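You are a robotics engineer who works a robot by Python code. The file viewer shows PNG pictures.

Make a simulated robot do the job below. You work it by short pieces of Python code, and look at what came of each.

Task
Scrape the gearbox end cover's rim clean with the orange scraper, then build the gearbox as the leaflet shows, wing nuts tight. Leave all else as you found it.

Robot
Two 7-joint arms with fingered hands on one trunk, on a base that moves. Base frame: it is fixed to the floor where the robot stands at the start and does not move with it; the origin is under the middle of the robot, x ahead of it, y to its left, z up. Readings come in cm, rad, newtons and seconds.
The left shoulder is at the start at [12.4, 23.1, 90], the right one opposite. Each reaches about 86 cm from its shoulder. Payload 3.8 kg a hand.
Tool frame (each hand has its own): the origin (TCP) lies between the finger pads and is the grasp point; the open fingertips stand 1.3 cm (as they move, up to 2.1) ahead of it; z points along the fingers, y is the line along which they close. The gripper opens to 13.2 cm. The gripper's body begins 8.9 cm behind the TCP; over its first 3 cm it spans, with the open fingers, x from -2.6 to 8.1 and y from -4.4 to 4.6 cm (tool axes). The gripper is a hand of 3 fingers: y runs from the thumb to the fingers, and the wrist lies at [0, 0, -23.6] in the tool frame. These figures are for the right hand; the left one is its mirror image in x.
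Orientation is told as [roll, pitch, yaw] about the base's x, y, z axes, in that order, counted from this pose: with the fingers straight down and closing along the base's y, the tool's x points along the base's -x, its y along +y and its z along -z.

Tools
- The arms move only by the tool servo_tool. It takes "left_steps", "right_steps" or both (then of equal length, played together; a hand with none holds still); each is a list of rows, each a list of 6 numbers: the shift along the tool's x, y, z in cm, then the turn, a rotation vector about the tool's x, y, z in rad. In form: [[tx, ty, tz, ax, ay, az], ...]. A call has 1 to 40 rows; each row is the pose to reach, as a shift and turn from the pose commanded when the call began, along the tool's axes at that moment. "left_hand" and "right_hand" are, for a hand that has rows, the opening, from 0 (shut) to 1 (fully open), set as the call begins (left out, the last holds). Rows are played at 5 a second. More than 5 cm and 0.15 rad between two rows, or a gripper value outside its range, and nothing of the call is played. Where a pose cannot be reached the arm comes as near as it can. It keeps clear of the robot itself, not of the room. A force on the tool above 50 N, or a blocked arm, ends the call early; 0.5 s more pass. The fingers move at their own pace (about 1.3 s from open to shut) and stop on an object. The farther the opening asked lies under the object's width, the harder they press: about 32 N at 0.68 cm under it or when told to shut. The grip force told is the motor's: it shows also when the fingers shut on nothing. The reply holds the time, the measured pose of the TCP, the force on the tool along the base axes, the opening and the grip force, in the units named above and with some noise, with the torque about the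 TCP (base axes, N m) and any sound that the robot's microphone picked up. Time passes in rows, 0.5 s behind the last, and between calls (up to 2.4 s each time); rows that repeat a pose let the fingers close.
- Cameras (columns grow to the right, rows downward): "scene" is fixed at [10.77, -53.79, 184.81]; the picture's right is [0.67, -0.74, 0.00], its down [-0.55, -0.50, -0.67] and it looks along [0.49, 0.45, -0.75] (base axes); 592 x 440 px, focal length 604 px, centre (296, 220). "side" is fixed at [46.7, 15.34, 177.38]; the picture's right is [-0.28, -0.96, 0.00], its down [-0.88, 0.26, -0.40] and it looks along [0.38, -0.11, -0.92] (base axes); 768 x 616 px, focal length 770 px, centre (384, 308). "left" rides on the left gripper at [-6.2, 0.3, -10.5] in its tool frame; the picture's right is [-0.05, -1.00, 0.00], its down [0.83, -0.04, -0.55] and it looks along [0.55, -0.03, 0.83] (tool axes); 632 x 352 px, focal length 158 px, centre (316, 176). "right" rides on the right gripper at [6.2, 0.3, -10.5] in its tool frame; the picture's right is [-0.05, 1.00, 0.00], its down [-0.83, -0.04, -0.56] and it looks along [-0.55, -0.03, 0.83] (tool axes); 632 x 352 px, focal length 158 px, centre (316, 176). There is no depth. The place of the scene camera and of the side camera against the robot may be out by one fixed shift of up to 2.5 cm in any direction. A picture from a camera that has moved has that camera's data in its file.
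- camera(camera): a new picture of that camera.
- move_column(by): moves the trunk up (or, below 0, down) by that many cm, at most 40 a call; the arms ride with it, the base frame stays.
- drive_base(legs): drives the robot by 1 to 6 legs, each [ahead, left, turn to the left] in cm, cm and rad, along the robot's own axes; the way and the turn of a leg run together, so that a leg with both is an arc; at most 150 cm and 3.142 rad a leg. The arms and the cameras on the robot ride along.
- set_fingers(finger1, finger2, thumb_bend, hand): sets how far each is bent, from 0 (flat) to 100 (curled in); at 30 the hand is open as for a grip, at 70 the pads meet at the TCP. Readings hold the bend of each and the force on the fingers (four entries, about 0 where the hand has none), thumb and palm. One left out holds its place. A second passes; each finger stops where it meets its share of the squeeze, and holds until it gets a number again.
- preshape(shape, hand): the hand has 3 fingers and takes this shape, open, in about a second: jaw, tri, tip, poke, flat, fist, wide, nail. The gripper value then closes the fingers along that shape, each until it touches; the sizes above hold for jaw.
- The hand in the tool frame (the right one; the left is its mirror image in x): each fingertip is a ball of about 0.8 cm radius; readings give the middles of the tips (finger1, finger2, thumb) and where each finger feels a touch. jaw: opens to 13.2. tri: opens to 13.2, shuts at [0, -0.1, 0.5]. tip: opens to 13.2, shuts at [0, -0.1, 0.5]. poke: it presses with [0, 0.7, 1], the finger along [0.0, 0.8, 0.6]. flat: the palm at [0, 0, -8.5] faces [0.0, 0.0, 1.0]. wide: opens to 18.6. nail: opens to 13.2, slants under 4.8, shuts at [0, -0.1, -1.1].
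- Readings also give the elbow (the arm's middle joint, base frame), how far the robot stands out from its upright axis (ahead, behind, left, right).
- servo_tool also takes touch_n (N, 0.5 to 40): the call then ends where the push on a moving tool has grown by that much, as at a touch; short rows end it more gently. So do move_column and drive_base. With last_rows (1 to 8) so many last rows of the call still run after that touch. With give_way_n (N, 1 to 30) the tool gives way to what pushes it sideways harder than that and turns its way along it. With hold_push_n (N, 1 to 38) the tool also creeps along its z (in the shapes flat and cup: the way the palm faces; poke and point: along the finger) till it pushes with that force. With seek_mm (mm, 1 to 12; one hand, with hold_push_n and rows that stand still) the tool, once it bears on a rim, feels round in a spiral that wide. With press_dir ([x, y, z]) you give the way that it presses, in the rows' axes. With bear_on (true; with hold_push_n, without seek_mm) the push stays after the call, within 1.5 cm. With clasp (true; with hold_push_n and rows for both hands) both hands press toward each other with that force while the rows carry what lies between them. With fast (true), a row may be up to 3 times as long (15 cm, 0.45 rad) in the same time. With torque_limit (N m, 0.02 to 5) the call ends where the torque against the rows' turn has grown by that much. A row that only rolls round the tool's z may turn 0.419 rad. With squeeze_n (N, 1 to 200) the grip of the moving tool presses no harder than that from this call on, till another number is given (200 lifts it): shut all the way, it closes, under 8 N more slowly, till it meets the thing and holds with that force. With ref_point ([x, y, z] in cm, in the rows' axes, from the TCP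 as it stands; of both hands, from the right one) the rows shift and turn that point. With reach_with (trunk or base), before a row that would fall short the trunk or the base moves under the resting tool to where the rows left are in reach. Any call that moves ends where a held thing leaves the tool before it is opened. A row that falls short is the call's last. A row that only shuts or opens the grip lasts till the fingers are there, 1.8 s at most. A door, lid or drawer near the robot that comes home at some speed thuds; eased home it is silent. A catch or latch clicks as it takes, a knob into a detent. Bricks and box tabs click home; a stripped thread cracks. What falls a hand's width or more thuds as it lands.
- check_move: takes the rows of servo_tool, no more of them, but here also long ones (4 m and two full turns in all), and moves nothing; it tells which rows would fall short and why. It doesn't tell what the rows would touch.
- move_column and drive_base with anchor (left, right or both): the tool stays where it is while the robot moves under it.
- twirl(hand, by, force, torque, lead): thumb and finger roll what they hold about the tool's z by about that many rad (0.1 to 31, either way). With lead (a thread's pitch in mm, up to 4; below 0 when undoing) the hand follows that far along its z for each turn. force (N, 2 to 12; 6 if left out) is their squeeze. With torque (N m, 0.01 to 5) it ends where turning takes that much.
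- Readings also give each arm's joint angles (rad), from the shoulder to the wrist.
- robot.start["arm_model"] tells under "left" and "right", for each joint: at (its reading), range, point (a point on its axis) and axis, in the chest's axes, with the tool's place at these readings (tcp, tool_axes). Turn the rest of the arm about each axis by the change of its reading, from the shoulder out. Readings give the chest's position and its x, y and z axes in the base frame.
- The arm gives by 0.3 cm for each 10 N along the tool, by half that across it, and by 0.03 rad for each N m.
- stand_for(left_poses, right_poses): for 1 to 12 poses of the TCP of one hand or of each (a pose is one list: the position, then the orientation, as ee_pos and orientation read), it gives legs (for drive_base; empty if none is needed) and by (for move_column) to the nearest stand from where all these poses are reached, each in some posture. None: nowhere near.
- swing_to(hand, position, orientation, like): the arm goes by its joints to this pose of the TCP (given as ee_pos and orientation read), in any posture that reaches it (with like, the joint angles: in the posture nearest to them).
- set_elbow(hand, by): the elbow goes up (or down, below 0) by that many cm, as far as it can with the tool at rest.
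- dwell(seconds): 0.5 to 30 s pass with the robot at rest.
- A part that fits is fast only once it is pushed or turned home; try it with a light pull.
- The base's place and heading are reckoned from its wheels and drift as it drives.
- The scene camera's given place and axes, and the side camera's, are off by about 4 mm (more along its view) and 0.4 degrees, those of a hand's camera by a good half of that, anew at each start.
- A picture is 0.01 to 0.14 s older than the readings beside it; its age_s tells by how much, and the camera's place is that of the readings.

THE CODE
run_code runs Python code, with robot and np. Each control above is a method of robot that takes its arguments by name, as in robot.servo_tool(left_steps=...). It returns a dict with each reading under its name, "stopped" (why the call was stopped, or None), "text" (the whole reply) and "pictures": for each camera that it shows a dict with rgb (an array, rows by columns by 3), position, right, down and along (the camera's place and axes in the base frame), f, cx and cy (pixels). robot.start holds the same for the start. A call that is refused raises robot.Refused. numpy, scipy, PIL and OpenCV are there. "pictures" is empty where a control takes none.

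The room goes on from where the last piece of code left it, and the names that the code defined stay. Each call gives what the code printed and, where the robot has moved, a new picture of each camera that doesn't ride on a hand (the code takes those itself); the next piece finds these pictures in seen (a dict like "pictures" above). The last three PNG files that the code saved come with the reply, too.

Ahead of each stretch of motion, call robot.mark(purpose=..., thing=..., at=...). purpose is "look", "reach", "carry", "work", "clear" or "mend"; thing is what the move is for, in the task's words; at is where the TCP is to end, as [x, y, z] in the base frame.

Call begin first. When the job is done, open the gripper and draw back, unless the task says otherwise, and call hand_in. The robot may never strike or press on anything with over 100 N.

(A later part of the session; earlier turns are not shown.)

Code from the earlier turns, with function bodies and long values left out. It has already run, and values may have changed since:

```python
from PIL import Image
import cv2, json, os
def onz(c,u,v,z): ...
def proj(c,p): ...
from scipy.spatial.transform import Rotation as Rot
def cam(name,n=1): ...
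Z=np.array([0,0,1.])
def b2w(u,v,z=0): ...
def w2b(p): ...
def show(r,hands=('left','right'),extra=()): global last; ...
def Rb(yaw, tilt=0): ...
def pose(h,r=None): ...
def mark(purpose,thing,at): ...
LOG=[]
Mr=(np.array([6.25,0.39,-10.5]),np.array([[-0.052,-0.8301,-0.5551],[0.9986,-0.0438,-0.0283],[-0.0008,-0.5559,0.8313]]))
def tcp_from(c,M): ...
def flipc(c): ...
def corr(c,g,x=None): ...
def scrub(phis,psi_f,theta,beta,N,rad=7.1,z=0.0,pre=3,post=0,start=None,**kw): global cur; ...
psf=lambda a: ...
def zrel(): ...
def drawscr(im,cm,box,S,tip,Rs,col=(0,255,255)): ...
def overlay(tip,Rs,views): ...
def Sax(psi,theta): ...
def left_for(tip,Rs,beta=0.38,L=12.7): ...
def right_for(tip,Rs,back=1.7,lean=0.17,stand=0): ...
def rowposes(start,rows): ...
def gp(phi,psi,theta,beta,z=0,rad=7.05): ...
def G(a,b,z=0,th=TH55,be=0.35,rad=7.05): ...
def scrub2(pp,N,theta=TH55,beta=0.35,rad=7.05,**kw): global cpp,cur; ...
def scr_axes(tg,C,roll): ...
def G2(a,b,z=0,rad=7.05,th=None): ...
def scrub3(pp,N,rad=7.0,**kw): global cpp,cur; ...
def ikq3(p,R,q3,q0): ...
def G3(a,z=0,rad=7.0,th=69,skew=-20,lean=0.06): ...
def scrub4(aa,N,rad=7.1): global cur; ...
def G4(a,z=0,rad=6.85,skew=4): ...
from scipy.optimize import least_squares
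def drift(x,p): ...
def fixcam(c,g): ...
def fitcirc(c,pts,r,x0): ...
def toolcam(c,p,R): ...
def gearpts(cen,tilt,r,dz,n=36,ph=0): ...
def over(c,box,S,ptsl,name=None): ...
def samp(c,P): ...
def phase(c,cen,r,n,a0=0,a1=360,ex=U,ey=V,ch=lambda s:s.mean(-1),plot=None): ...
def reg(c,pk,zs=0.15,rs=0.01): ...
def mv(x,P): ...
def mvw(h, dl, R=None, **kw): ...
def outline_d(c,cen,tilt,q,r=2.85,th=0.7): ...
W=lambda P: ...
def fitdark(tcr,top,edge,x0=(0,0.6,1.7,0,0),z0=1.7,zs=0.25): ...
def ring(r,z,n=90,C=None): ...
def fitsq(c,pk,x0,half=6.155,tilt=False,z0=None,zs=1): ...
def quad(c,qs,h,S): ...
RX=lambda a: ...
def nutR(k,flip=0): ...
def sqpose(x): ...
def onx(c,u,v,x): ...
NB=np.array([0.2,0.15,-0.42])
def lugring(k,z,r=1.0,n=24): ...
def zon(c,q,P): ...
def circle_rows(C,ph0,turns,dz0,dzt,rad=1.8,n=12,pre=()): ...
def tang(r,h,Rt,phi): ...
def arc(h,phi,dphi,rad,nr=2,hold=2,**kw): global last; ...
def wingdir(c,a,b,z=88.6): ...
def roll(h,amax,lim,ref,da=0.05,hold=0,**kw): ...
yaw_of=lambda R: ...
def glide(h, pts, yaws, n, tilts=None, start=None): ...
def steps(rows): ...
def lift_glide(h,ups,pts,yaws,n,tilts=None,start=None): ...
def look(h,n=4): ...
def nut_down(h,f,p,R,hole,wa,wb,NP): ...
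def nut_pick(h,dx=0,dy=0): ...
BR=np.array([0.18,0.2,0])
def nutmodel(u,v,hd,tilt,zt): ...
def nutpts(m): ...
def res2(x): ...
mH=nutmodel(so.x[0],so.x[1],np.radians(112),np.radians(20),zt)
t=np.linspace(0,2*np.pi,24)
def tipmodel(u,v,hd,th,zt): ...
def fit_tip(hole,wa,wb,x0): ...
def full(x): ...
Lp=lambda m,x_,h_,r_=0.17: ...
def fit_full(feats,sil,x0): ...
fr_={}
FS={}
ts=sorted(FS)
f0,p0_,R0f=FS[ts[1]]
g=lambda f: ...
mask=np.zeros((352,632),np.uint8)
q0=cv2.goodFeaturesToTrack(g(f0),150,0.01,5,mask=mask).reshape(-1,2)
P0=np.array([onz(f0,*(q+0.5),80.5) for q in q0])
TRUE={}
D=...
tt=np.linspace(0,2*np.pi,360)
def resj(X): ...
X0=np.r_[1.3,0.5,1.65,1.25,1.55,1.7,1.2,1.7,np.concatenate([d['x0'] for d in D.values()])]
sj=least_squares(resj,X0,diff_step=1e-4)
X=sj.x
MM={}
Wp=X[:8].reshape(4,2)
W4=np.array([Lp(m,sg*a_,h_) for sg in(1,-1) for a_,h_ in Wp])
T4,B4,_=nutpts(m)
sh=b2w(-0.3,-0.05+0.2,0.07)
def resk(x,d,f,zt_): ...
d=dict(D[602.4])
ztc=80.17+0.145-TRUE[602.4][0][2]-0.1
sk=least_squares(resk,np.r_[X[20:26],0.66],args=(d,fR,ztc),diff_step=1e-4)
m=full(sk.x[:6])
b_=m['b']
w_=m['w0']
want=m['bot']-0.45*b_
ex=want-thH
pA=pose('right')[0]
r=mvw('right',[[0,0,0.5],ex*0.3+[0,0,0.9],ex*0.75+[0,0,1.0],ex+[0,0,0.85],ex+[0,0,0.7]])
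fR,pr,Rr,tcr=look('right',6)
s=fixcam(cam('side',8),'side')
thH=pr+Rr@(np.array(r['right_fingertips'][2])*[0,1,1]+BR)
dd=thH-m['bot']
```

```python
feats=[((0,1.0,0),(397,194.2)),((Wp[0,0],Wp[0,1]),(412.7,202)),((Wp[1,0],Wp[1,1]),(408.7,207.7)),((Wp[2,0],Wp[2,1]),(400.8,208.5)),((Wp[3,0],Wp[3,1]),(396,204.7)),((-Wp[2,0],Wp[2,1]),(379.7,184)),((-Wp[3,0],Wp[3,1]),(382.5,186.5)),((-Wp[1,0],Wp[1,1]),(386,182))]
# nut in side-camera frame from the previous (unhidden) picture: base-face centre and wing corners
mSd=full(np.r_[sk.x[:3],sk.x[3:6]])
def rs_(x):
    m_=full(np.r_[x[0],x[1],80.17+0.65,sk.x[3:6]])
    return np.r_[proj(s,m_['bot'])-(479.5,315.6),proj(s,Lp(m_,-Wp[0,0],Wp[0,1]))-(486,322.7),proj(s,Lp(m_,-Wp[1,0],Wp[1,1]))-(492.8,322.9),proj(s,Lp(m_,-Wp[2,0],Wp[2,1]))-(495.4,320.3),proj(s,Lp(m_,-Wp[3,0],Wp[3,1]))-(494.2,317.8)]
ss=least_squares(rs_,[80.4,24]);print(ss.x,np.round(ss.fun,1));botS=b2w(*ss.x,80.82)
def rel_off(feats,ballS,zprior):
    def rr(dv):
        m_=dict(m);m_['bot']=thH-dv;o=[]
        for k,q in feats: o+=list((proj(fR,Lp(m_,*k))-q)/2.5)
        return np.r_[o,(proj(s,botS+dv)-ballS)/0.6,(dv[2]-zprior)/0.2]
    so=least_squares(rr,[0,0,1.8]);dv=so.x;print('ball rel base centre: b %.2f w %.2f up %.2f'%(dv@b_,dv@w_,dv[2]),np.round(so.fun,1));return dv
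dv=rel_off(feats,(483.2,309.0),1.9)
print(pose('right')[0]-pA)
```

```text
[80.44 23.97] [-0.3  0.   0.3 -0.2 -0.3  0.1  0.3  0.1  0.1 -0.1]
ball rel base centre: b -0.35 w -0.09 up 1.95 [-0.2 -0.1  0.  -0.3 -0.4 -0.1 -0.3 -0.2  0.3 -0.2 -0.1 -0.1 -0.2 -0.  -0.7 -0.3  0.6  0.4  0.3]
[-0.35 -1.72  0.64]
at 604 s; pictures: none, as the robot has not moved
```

```python
ex=-0.12*b_+0.08*w_
mark('mend','fallen wing nut',pose('right')[0]+ex-[0,0,0.6])
r=mvw('right',[ex*min(1,z/0.3)-[0,0,z] for z in (0.15,0.3,0.42,0.54,0.66,0.78,0.9)],touch_n=1.3)
fR,pr,Rr,tcr=look('right',6)
thH=pr+Rr@(np.array(r['right_fingertips'][2])*[0,1,1]+BR)
over(fR,(375,155,445,220),14,[],'a.png')
s=fixcam(cam('side',8),'side');over(s,(458,290,508,335),19,[],'b.png');
```

```text
t 605.9 stopped: stopped in row 7 (right hand): the force on the tool changed by as much as was asked; the commanded pose now lies on the row's line, as far along as the tool got
right pos [ 83.75 -14.69  83.  ] rpy [ 0.052 -0.001  3.126] F [0.4, 0.3, 1.9] T [0.12, 0.03, 0.0] open 13.18 grip 0.1 q [ 1.24  1.3  -0.91  1.66  1.41 -1.51  1.86]
  | right_finger forces: [0.0, 0.0, 0.1, 0.0, 1.6, 0.1]
  | right_fingertips: [[1.22, 7.36, 0.63], [-1.2, 7.39, 0.6], [-0.04, -7.53, 0.43]]
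  | right joints allow a turn about the tool's z of: [1.047, -4.887]
  | stopped in row 7 (right hand): the force on the tool changed by as much as was asked; the commanded pose now lies on the row's line, as far along as the tool got
  bench [83.42 16.44 83.  ]
at 606 s; pictures: scene, side, a.png, b.png
```

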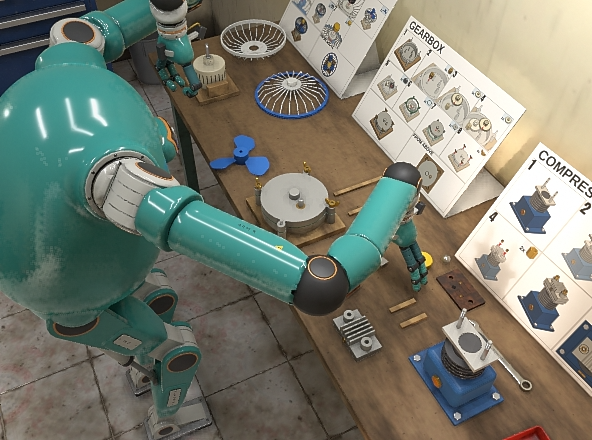

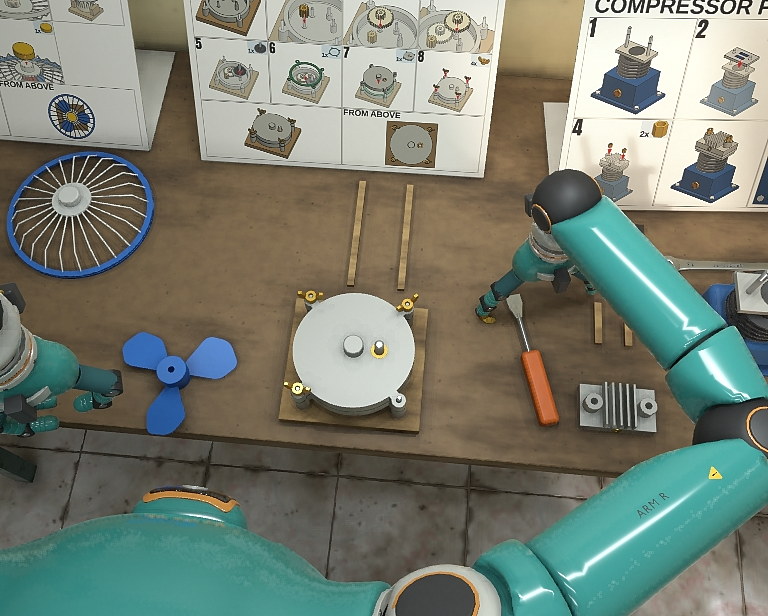

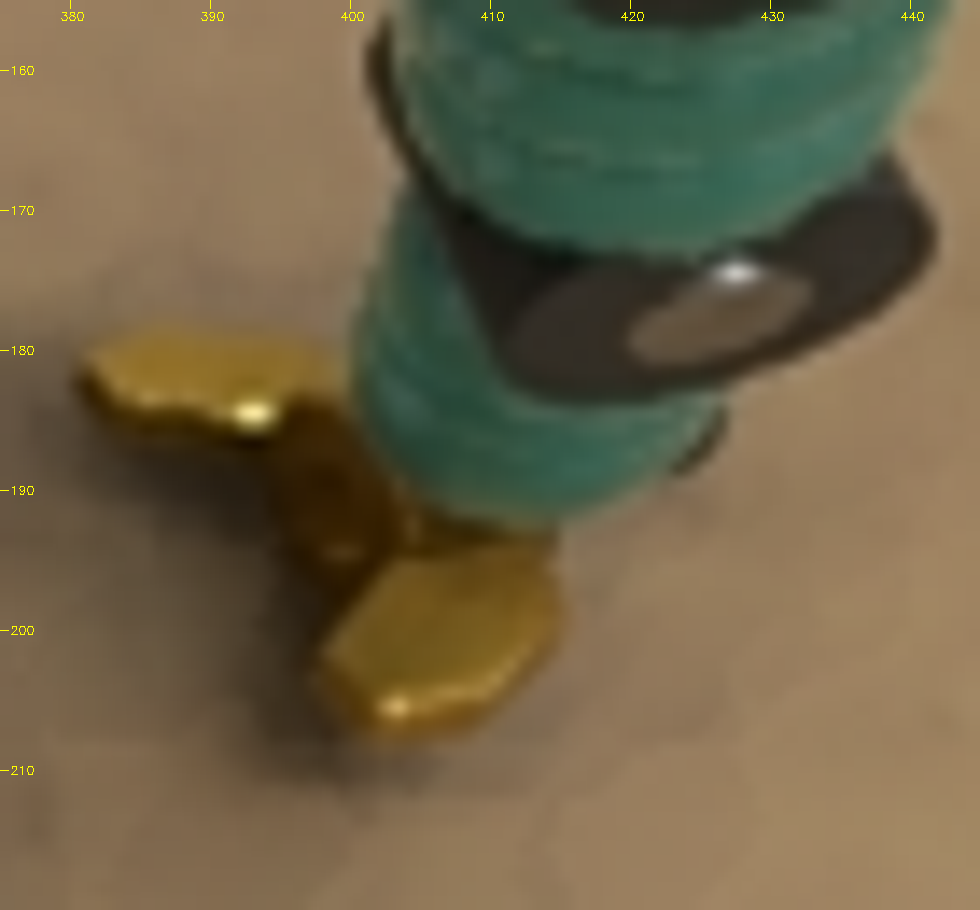

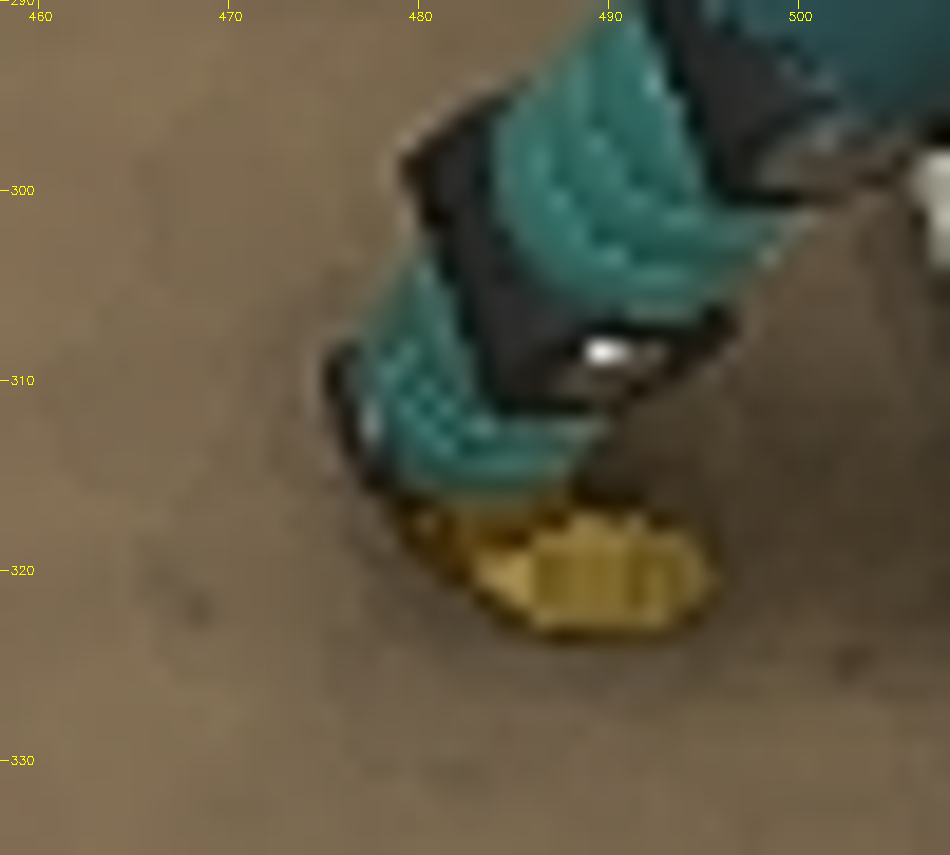

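```python
thH=pr+Rr@(np.array([0.03,-7.45,0.45])+BR)
feats=[((0,1.0,0),(398.8,191)),((Wp[0,0],Wp[0,1]),(415,199)),((Wp[1,0],Wp[1,1]),(411,204.7)),((Wp[2,0],Wp[2,1]),(403,205.5)),((Wp[3,0],Wp[3,1]),(398,201.8)),((-Wp[2,0],Wp[2,1]),(381,181)),((-Wp[3,0],Wp[3,1]),(383.8,183.5)),((-Wp[1,0],Wp[1,1]),(387.3,178.8))]
dv=rel_off(feats,(482.9,310.2),1.42)
vd=thH-fR['position'];vd/=np.linalg.norm(vd);e1=np.cross(vd,Z);e1/=np.linalg.norm(e1);e2=np.cross(vd,e1)
over(fR,(390,160,440,200),18,[(thH+0.8*(np.outer(np.cos(t),e1)+np.outer(np.sin(t),e2)),(255,255,0))],'a.png');
```

```text
ball rel base centre: b -0.45 w -0.04 up 1.35 [-0.3  0.  -0.1 -0.3 -0.5 -0.1 -0.5 -0.1  0.2 -0.2 -0.2 -0.1 -0.3 -0.  -0.8 -0.2  1.   0.4 -0.3]
at 606 s; pictures: a.png
```

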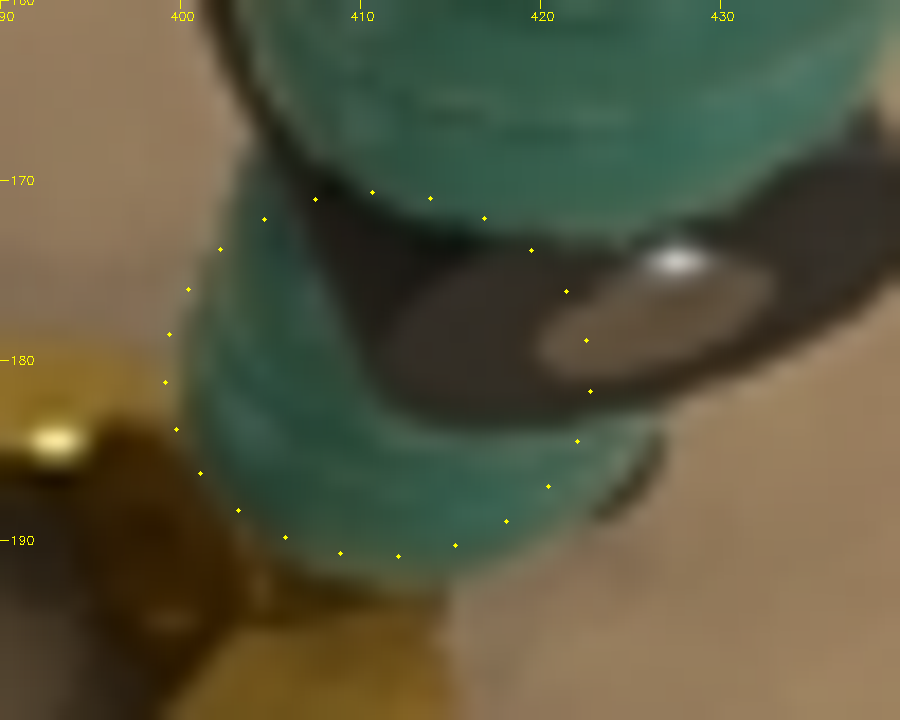

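```python
mark('mend','fallen wing nut',pose('right')[0]+1.9*b_)
rows=[[0,0,0]]+[b_*x_ for x_ in np.r_[0.08,np.linspace(0.22,1.9,11)]]
r=mvw('right',rows,hold_push_n=2.5)
fR,pr,Rr,tcr=look('right',6)
thH=pr+Rr@(np.array(r['right_fingertips'][2])*[0,1,1]+BR)
over(fR,(365,150,445,220),12,[],'a.png')
s=fixcam(cam('side',8),'side');over(s,(450,290,500,335),19,[],'b.png');
```

```text
t 609.0 stopped: None
right pos [ 83.31 -12.87  82.56] rpy [ 0.052 -0.001  3.125] F [0.3, -0.1, 0.4] T [0.01, 0.01, 0.0] open 13.16 grip 0.1 q [ 1.23  1.29 -0.92  1.72  1.4  -1.52  1.93]
  | right_finger forces: [0.0, 0.0, 0.0, 0.0, 0.2, 0.0]
  | right_fingertips: [[1.22, 7.36, 0.63], [-1.2, 7.39, 0.6], [-0.04, -7.53, 0.43]]
  | right joints allow a turn about the tool's z of: [1.047, -4.887]
  bench [82.36 17.98 82.56]
at 609 s; pictures: scene, side, a.png, b.png
```

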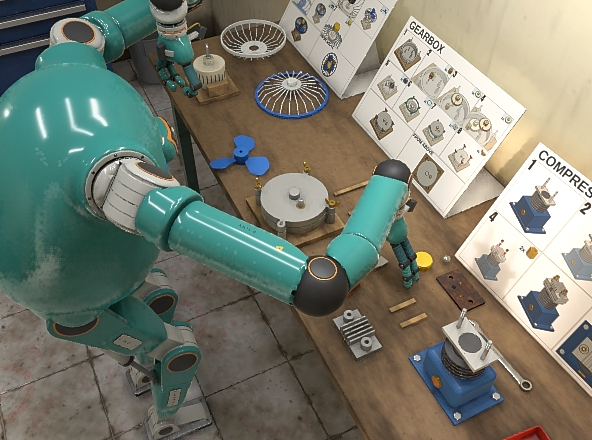

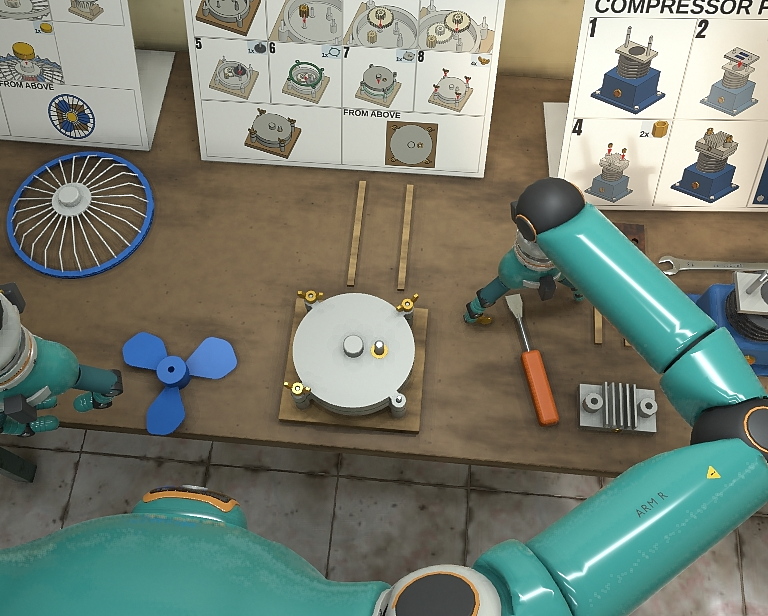

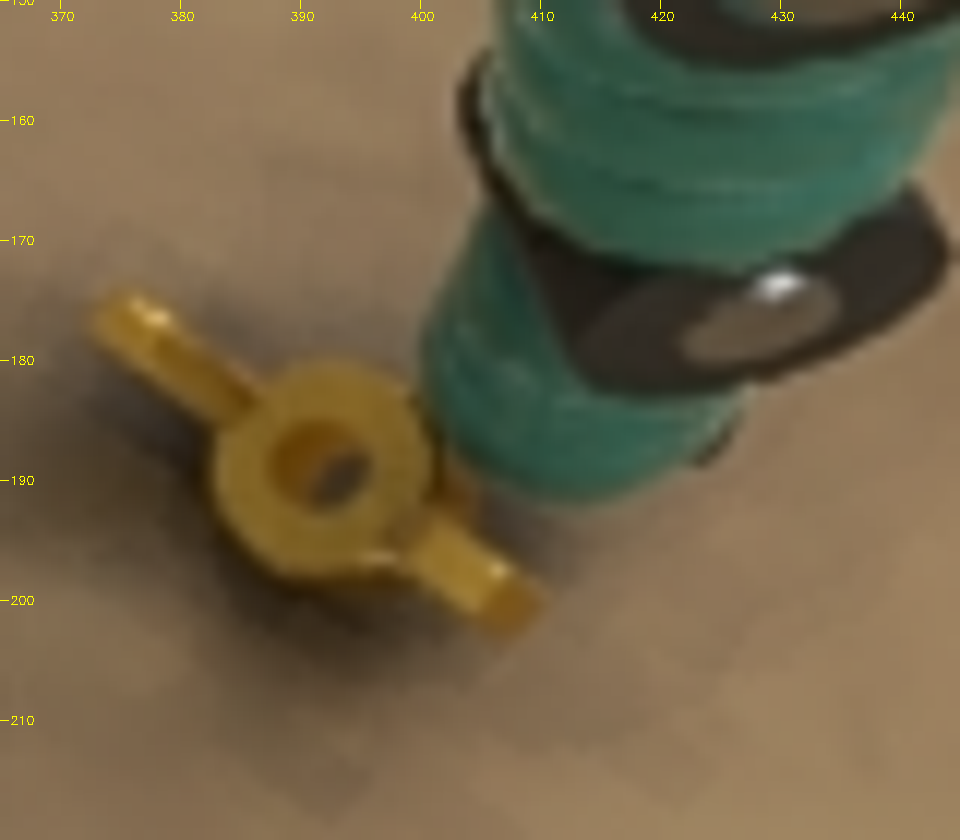

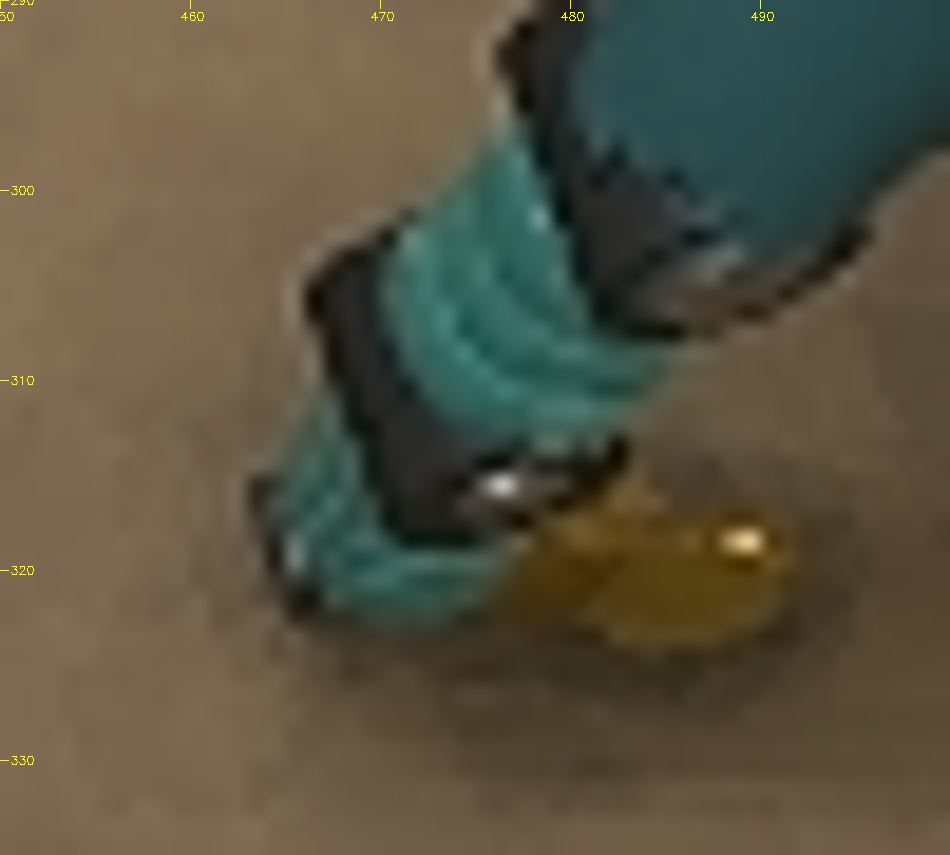

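```python
d=dict(hole=(391.8,189.0),w=[],sb=[(404.8,192.5),(403,188.5),(396,199.3)],st=[(382.8,189),(392.5,180),(401,188),(390,198.2),(385,195)])
fe=[((Wp[3,0],Wp[3,1],0),(405.3,199.5)),((Wp[2,0],Wp[2,1],0),(408.5,201.7)),((-Wp[3,0],Wp[3,1],0),(376.8,178)),((-Wp[2,0],Wp[2,1],0),(374.2,175.7)),((0,0,0),(395.3,191.3))]
def rk(x):
    m_=full(x);o=list(resk(np.r_[x,0.66],d,fR,80.1))
    for k,q in fe: o+=list(proj(fR,Lp(m_,*k))-q)
    o+=list((proj(s,Lp(m_,-1.33,1.75,0)+b2w(-0.3,0.15,0.07))-(489.5,318.5))*0.5)
    return np.array(o)
best=min((least_squares(rk,[80.3,24.5,80.5,np.radians(h_),np.radians(55),np.radians(ro_)],diff_step=1e-4) for h_ in(100,130,160) for ro_ in(-30,0,30)),key=lambda z:z.cost)
print(best.x[:3],np.degrees(best.x[3:]),np.round(best.fun,1))
mt=full(best.x);Pv=mt['bot']-0.66*mt['r0'];dd=thH-Pv
print('ball rel pivot b %.2f w %.2f up %.2f; local h %.2f r %.2f'%(dd@mt['b'],dd@mt['w0'],dd[2],dd@mt['a'],dd@mt['r0']))
for hc in(0.6,0.7,0.8): print(hc,'COM ahead of pivot',(mt['bot']+hc*mt['a']-Pv)@mt['b'])
W4=np.array([Lp(mt,sg*a_,h_,0) for sg in(1,-1) for a_,h_ in Wp]);print(np.round(W4[:,2]-80.1,2))
ring_=0.66*(np.outer(np.cos(t),mt['w0'])+np.outer(np.sin(t),mt['r0']))
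over(fR,(365,160,425,215),16,[(mt['top']+ring_,(255,0,0)),(mt['bot']+ring_,(0,0,255)),(W4,(0,255,0))],'a.png');
sh=b2w(-0.3,0.15,0.07)
over(s,(455,295,500,335),21,[(mt['top']+ring_+sh,(255,0,0)),(mt['bot']+ring_+sh,(0,0,255)),(W4+sh,(0,255,0))],'b.png');
```

```text
[80.49 24.18 80.57] [132.07  52.5  -12.52] [ 0.5  0.5  1.3  0.   0.4  0.9  1.4  0.4  0.8  0.7  0.7 -2.1 -1.7 -0.2  0.   1.9  1.4  0.4  0.7 -0.5 -0.2  0.8 -1.4]
ball rel pivot b 1.43 w 0.16 up 1.72; local h 0.49 r 2.18
0.6 COM ahead of pivot 0.15836015236549641
0.7 COM ahead of pivot 0.09748435337850551
0.8 COM ahead of pivot 0.0366085543915146
[0.97 1.62 2.06 2.   0.64 1.18 1.65 1.7 ]
at 609 s; pictures: a.png, b.png
```

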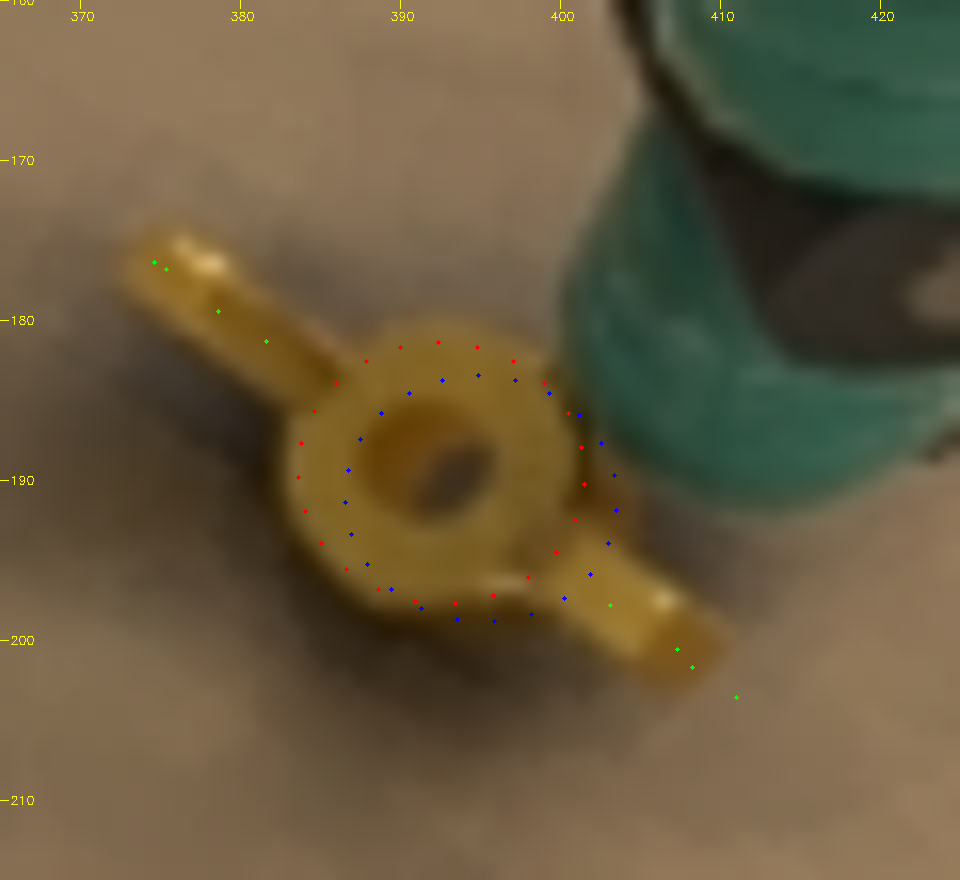

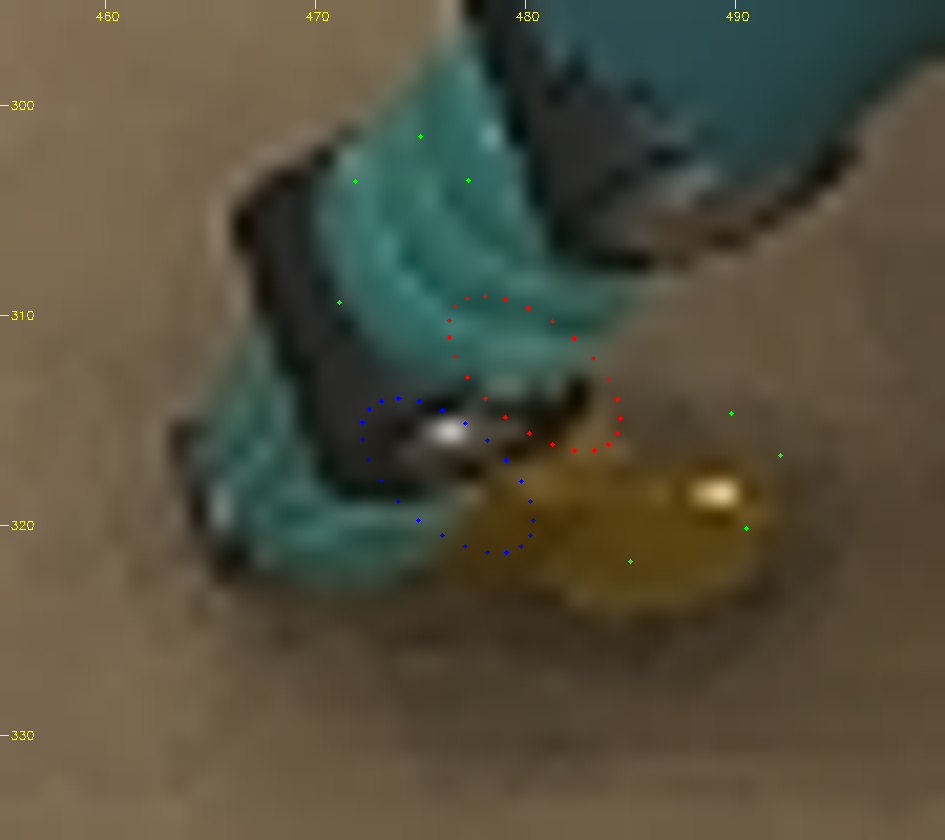

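```python
b2_=b2w(np.cos(np.radians(131)),np.sin(np.radians(131)),0)
mark('mend','fallen wing nut',pose('right')[0]+1.5*b2_+[0,0,1.6])
rows=[b2_*a_+[0,0,z_] for a_,z_ in((0.12,-0.07),(0.27,-0.16),(0.45,-0.25),(0.7,-0.3),(1.0,-0.25),(1.35,0.1),(1.55,0.8),(1.6,1.6))]
r=mvw('right',rows,touch_n=4)
fR,pr,Rr,tcr=look('right',6)
over(fR,(345,150,445,230),10,[],'a.png')
s=fixcam(cam('side',8),'side');over(s,(450,290,500,335),19,[],'b.png');
```

```text
t 611.3 stopped: None
right pos [ 82.92 -11.22  84.31] rpy [0.055 0.    3.126] F [0.7, -0.2, 0.3] T [-0.01, 0.0, 0.02] open 13.15 grip 0.1 q [ 1.25  1.31 -0.9   1.79  1.42 -1.56  1.98]
  | right_finger forces: [0.0, 0.0, 0.0, 0.1, 0.1, 0.0]
  | right_fingertips: [[1.22, 7.36, 0.63], [-1.2, 7.39, 0.6], [-0.04, -7.53, 0.43]]
  | right joints allow a turn about the tool's z of: [1.047, -4.887]
  bench [81.4  19.38 84.31]
at 611 s; pictures: scene, side, a.png, b.png
```

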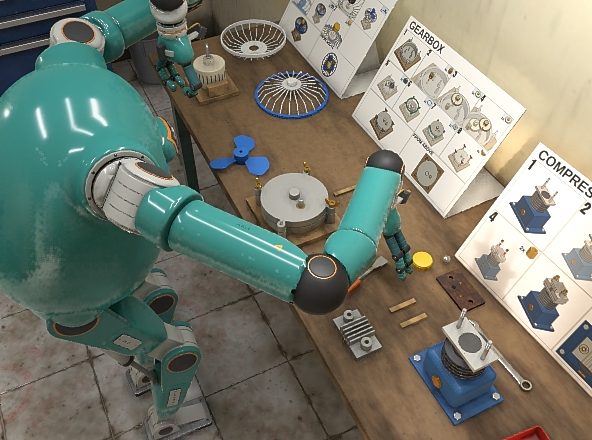

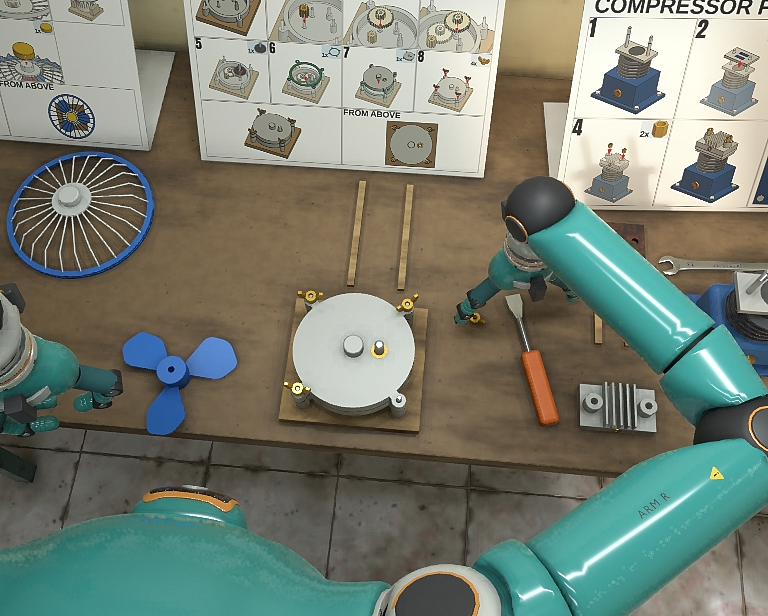

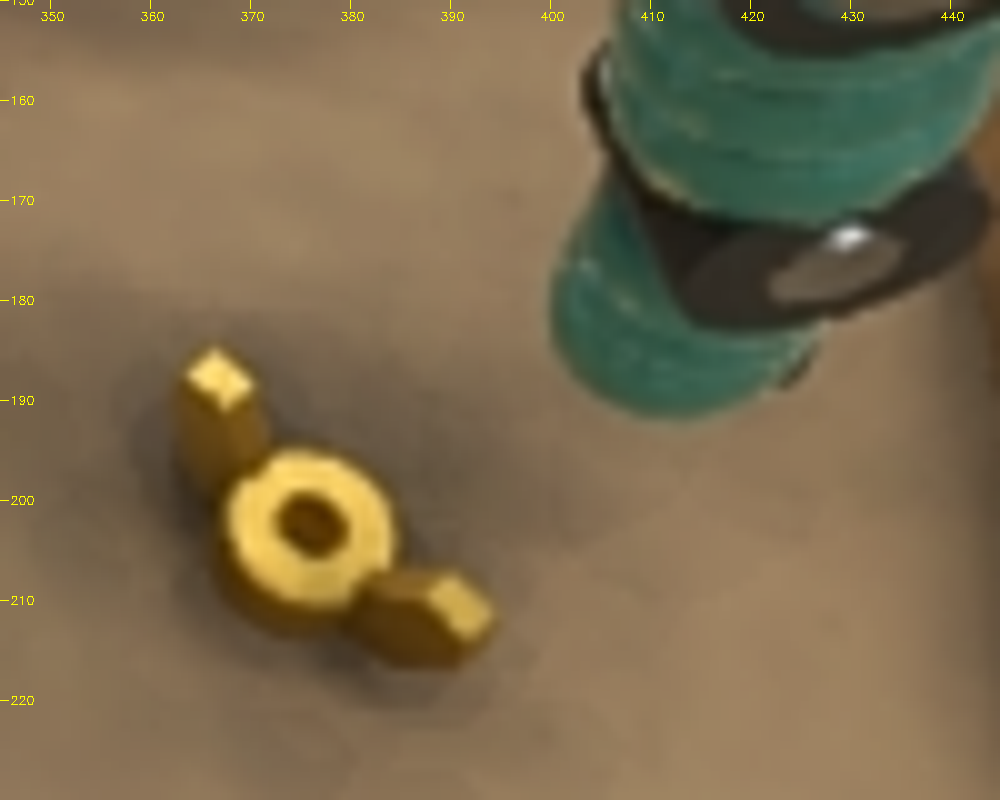

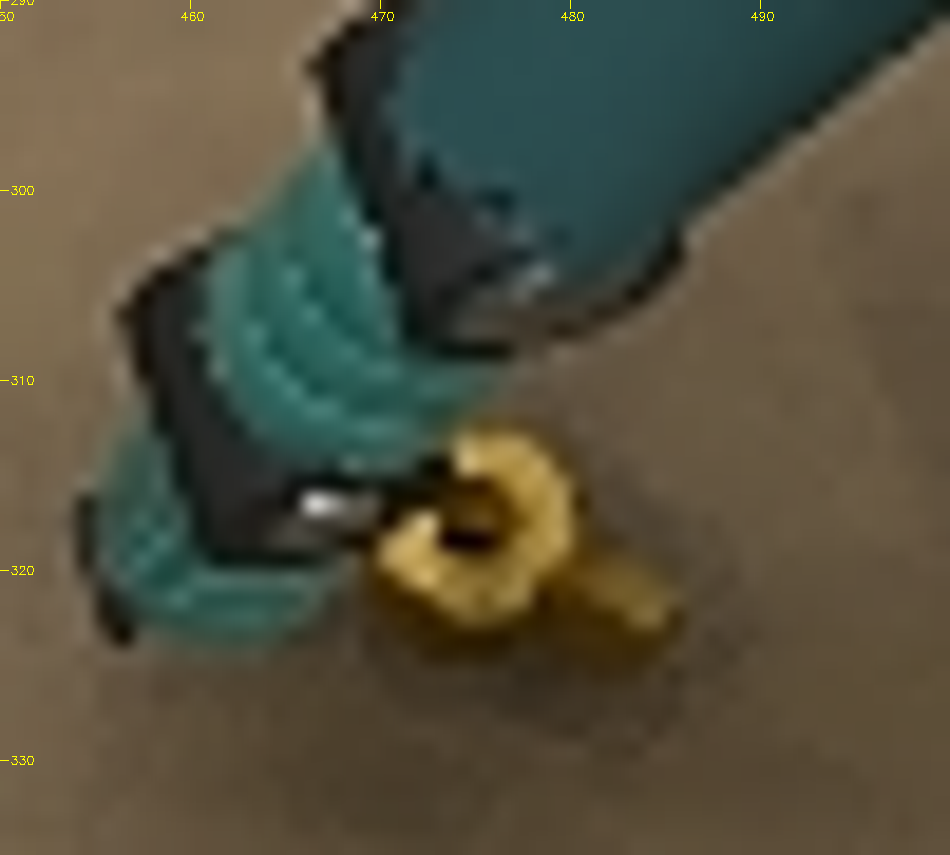

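```python
n3=onz(fR,376.1,202.4,81.12);wd=wingdir(fR,(367,187.8),(391,211),81.85)%180;print(w2b(n3),wd,'side',w2b(onz(s,475.3,317.6,81.17)))
n3=n3-Rr@BR*[1,1,0]*0
NP=np.array([0.17,0.3,-1.42])
Rt=Rb(np.radians(wd))@RX(-2.5);tgt=n3+b2w(-0.2,-0.15,0)-Rt@NP+[0,0,4.4]
rows=glide('right',[b2w(80.8,21.0,87.2),b2w(80.2,23,87.3),tgt],[-105,5,wd],14,tilts=[-2,-2,-2.5]);print(steps(rows),w2b(tgt))
print(robot.check_move(right_steps=rows)['text'])
mark('reach','last wing nut',tgt)
r=robot.servo_tool(right_steps=rows,right_hand=0.2,fast=True);show(r,('right',),extra=('right_fingertips',))
fR,pr,Rr,tcr=look('right',5)
over(fR,(280,160,360,240),10,[],'b.png');over(fR,(0,0,632,352),2,[],'a.png');
```

```text
[80.36 24.46 81.12] 51.58441467985517 side [79.95 24.53 81.17]
(1.11, 0.337) [80.45 24.3  84.09]
every row is in reach
right fingertips at the last pose, as now bent (base frame): [[79.0, -0.6, 83.8], [81.1, 0.6, 83.8], [87.5, -12.9, 83.4]]
t 614.6 stopped: None
right pos [83.82 -6.48 84.03] rpy [0.046 0.004 0.526] F [0.0, -1.6, -0.7] T [-0.04, -0.01, -0.03] open 2.59 grip 0.2 q [ 1.3   1.24 -0.94  1.79  1.49 -1.55 -1.64]
  | right_fingertips: [[1.15, 2.14, -1.12], [-1.23, 2.09, -1.11], [0.0, -2.25, -1.24]]
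  | right joints allow a turn about the tool's z of: [4.538, -1.222]
at 615 s; pictures: scene, side, b.png, a.png
```

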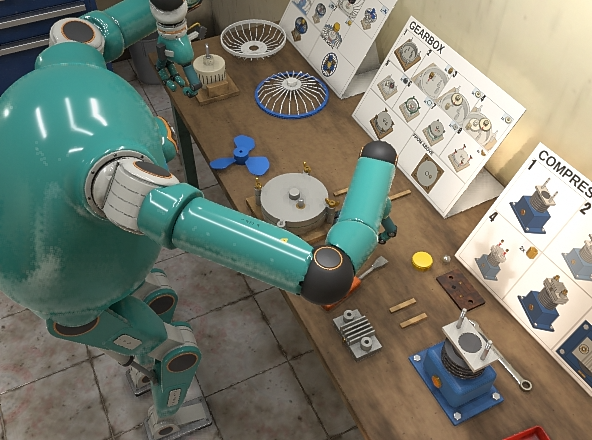

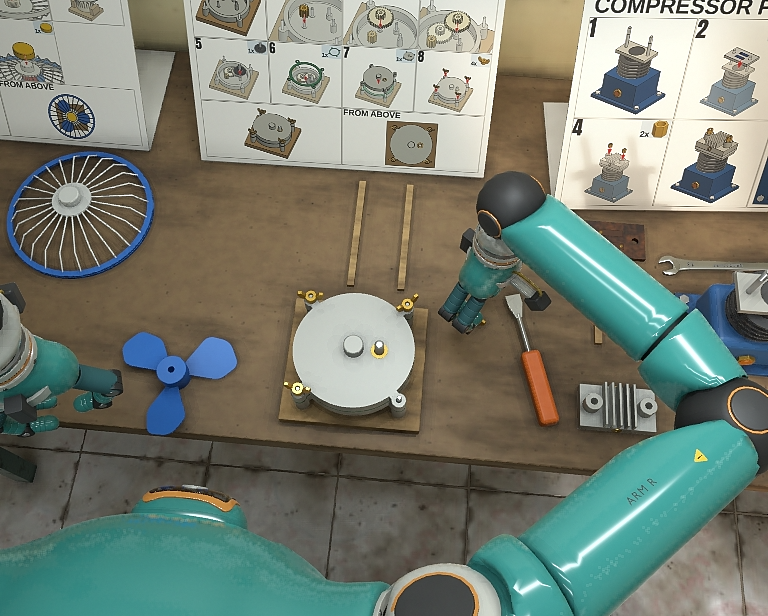

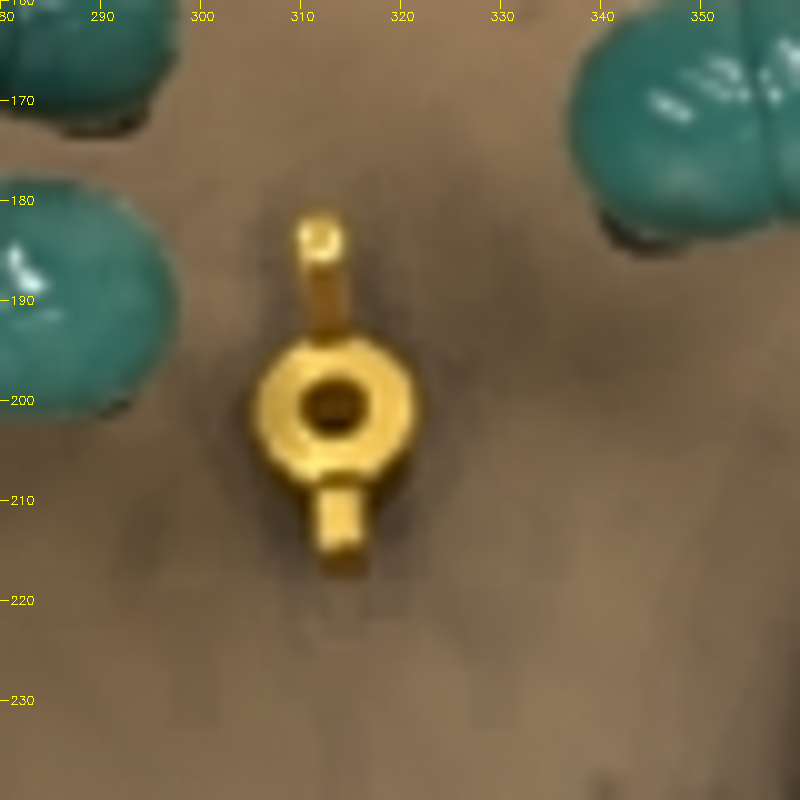

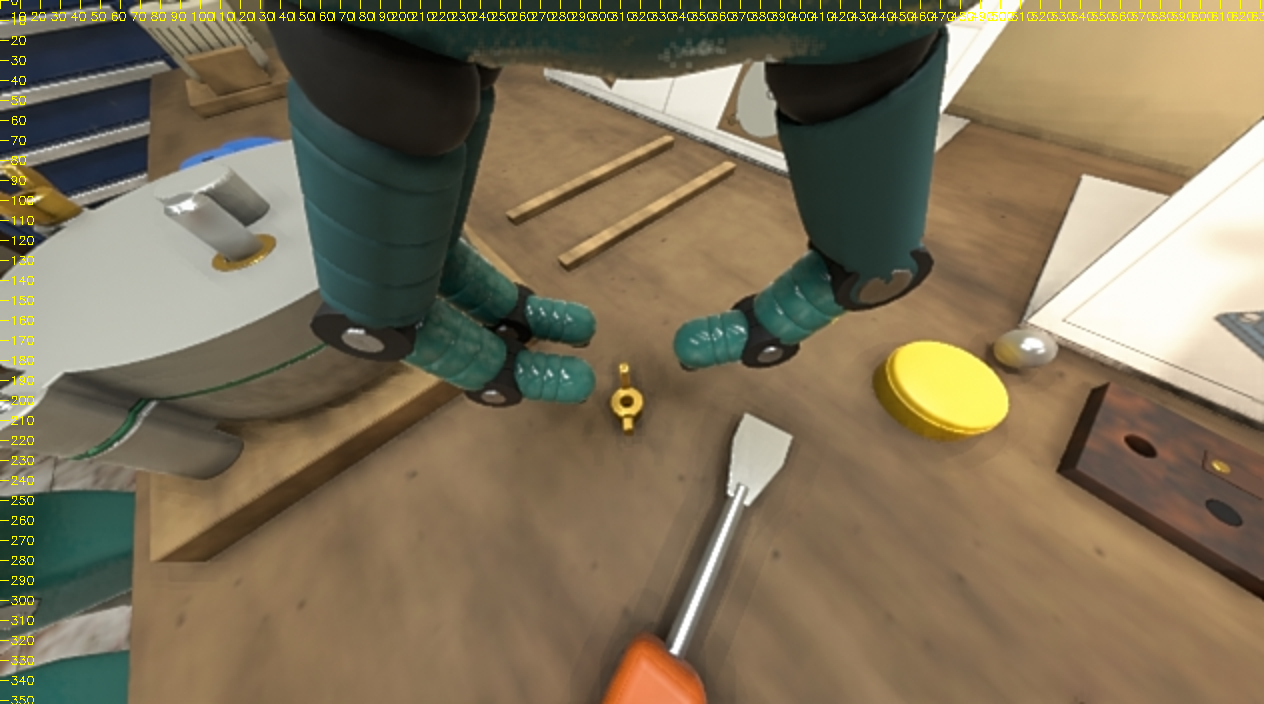

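```python
mark('reach','last wing nut',pr-[0,0,4.3])
r=nut_down('right',fR,pr,Rr,(313.4,200.7),(312.1,184.0),(313.9,211.7),np.array([0.1,0.3,-1.42]))
fR,pr,Rr,tcr=look('right')
Image.fromarray(over(fR,(280,140,400,220),8,[(np.array([pr+Rr@np.array([0.17,0.3,-1.42])]),(255,0,0))])).save('b.png')
```

```text
nut [79.91 24.3  81.19] wing dir 51.73018338495851 yaw 51.17138288990287
t 617.5 stopped: stopped in row 11 (right hand): the force on the tool changed by as much as was asked; the commanded pose now lies on the row's line, as far along as the tool got
right pos [83.42 -6.23 79.81] rpy [ 0.045 -0.004  0.532] F [0.8, 0.7, -0.3] T [0.0, -0.03, 0.0] open 2.63 grip 0.1 q [ 1.25  1.23 -0.99  1.79  1.44 -1.46 -1.64]
  | right_bend: [67.0, 67.0, 51.0]
  | right_finger forces: [0.0, 0.1, 0.0, 0.0, 0.7, 0.0]
  | right_fingertips: [[1.15, 2.14, -1.12], [-1.23, 2.09, -1.11], [0.0, -2.25, -1.24]]
  | right joints allow a turn about the tool's z of: [4.712, -1.222]
  | stopped in row 11 (right hand): the force on the tool changed by as much as was asked; the commanded pose now lies on the row's line, as far along as the tool got
  bench [80.07 24.21 79.81] rows 11
at 617 s; pictures: scene, side, b.png
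```

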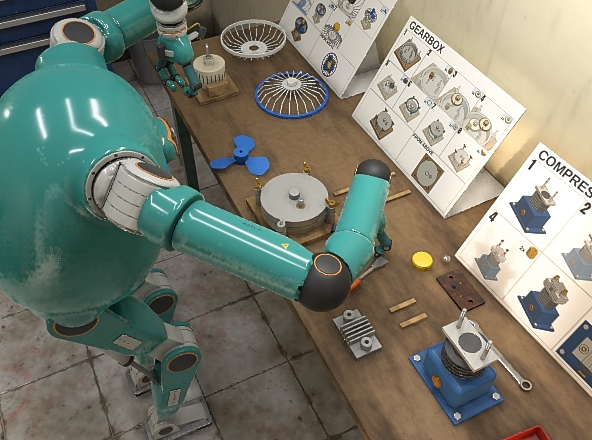

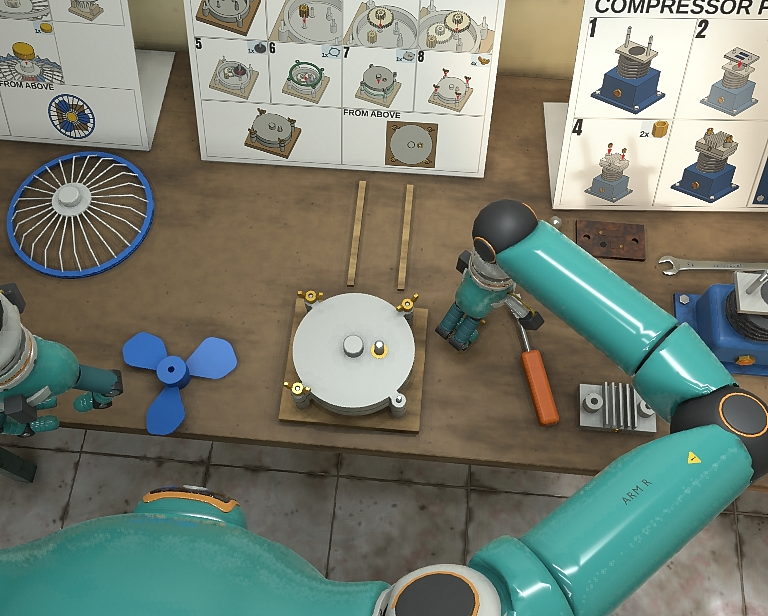

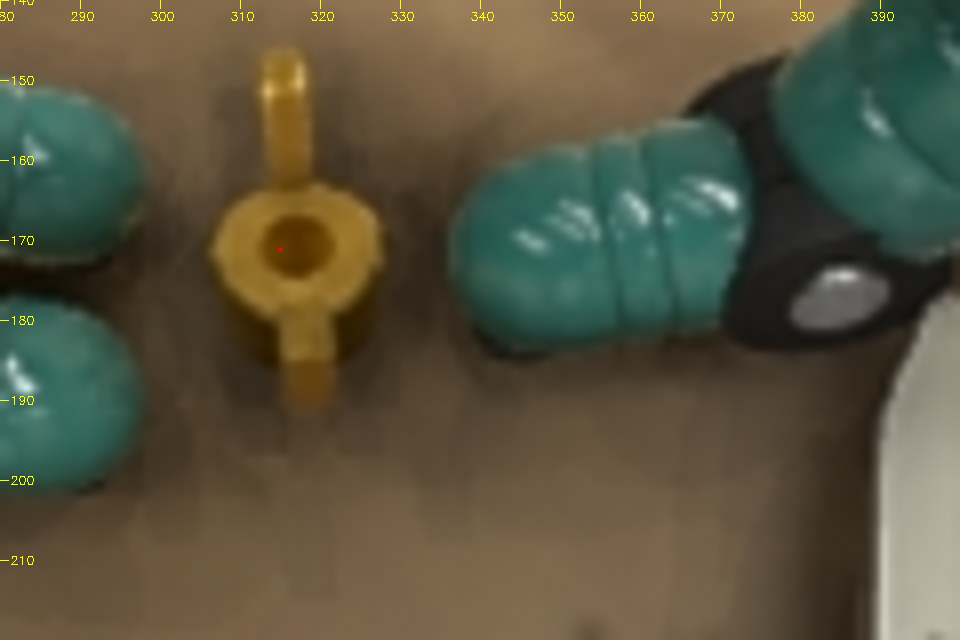

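```python
mark('reach','last wing nut',pose('right')[0]+[0,0,1.9])
r=nut_pick('right',dx=0,dy=-0.06)
fR,pr,Rr,tcr=look('right')
Image.fromarray(over(fR,(280,140,360,220),10,[(np.array([pr+Rr@(NB+[0,0,-1]),pr+Rr@NB]),(255,0,0))])).save('b.png')
```

```text
t 620.4 stopped: None
right pos [83.48 -6.15 79.69] rpy [ 0.045 -0.005  0.532] F [-0.7, -1.1, 2.9] T [-0.04, -0.09, 0.04] open 0.55 grip 5.0 q [ 1.25  1.23 -0.99  1.78  1.44 -1.45 -1.64]
  | right_finger forces: [1.4, 3.7, 0.0, 0.1, 6.4, 0.1]
  | right_fingertips: [[1.19, 0.7, -1.15], [-1.21, 0.99, -1.06], [0.0, -1.37, -1.27]]
  | right joints allow a turn about the tool's z of: [4.887, -1.222]
t 621.4 stopped: None
right pos [83.29 -6.18 81.48] rpy [ 0.047 -0.005  0.533] F [-0.1, -0.1, -0.3] T [-0.06, 0.0, 0.0] open 0.48 grip 3.4 q [ 1.27  1.24 -0.98  1.8   1.47 -1.48 -1.64]
  | right_finger forces: [1.1, 2.8, 0.0, 0.1, 3.4, 0.0]
  | right_fingertips: [[1.24, 0.8, -1.12], [-1.16, 0.97, -0.98], [0.02, -1.44, -1.19]]
  | right joints allow a turn about the tool's z of: [4.712, -1.222]
  bench [79.93 24.21 81.48]
at 621 s; pictures: scene, side, b.png
```

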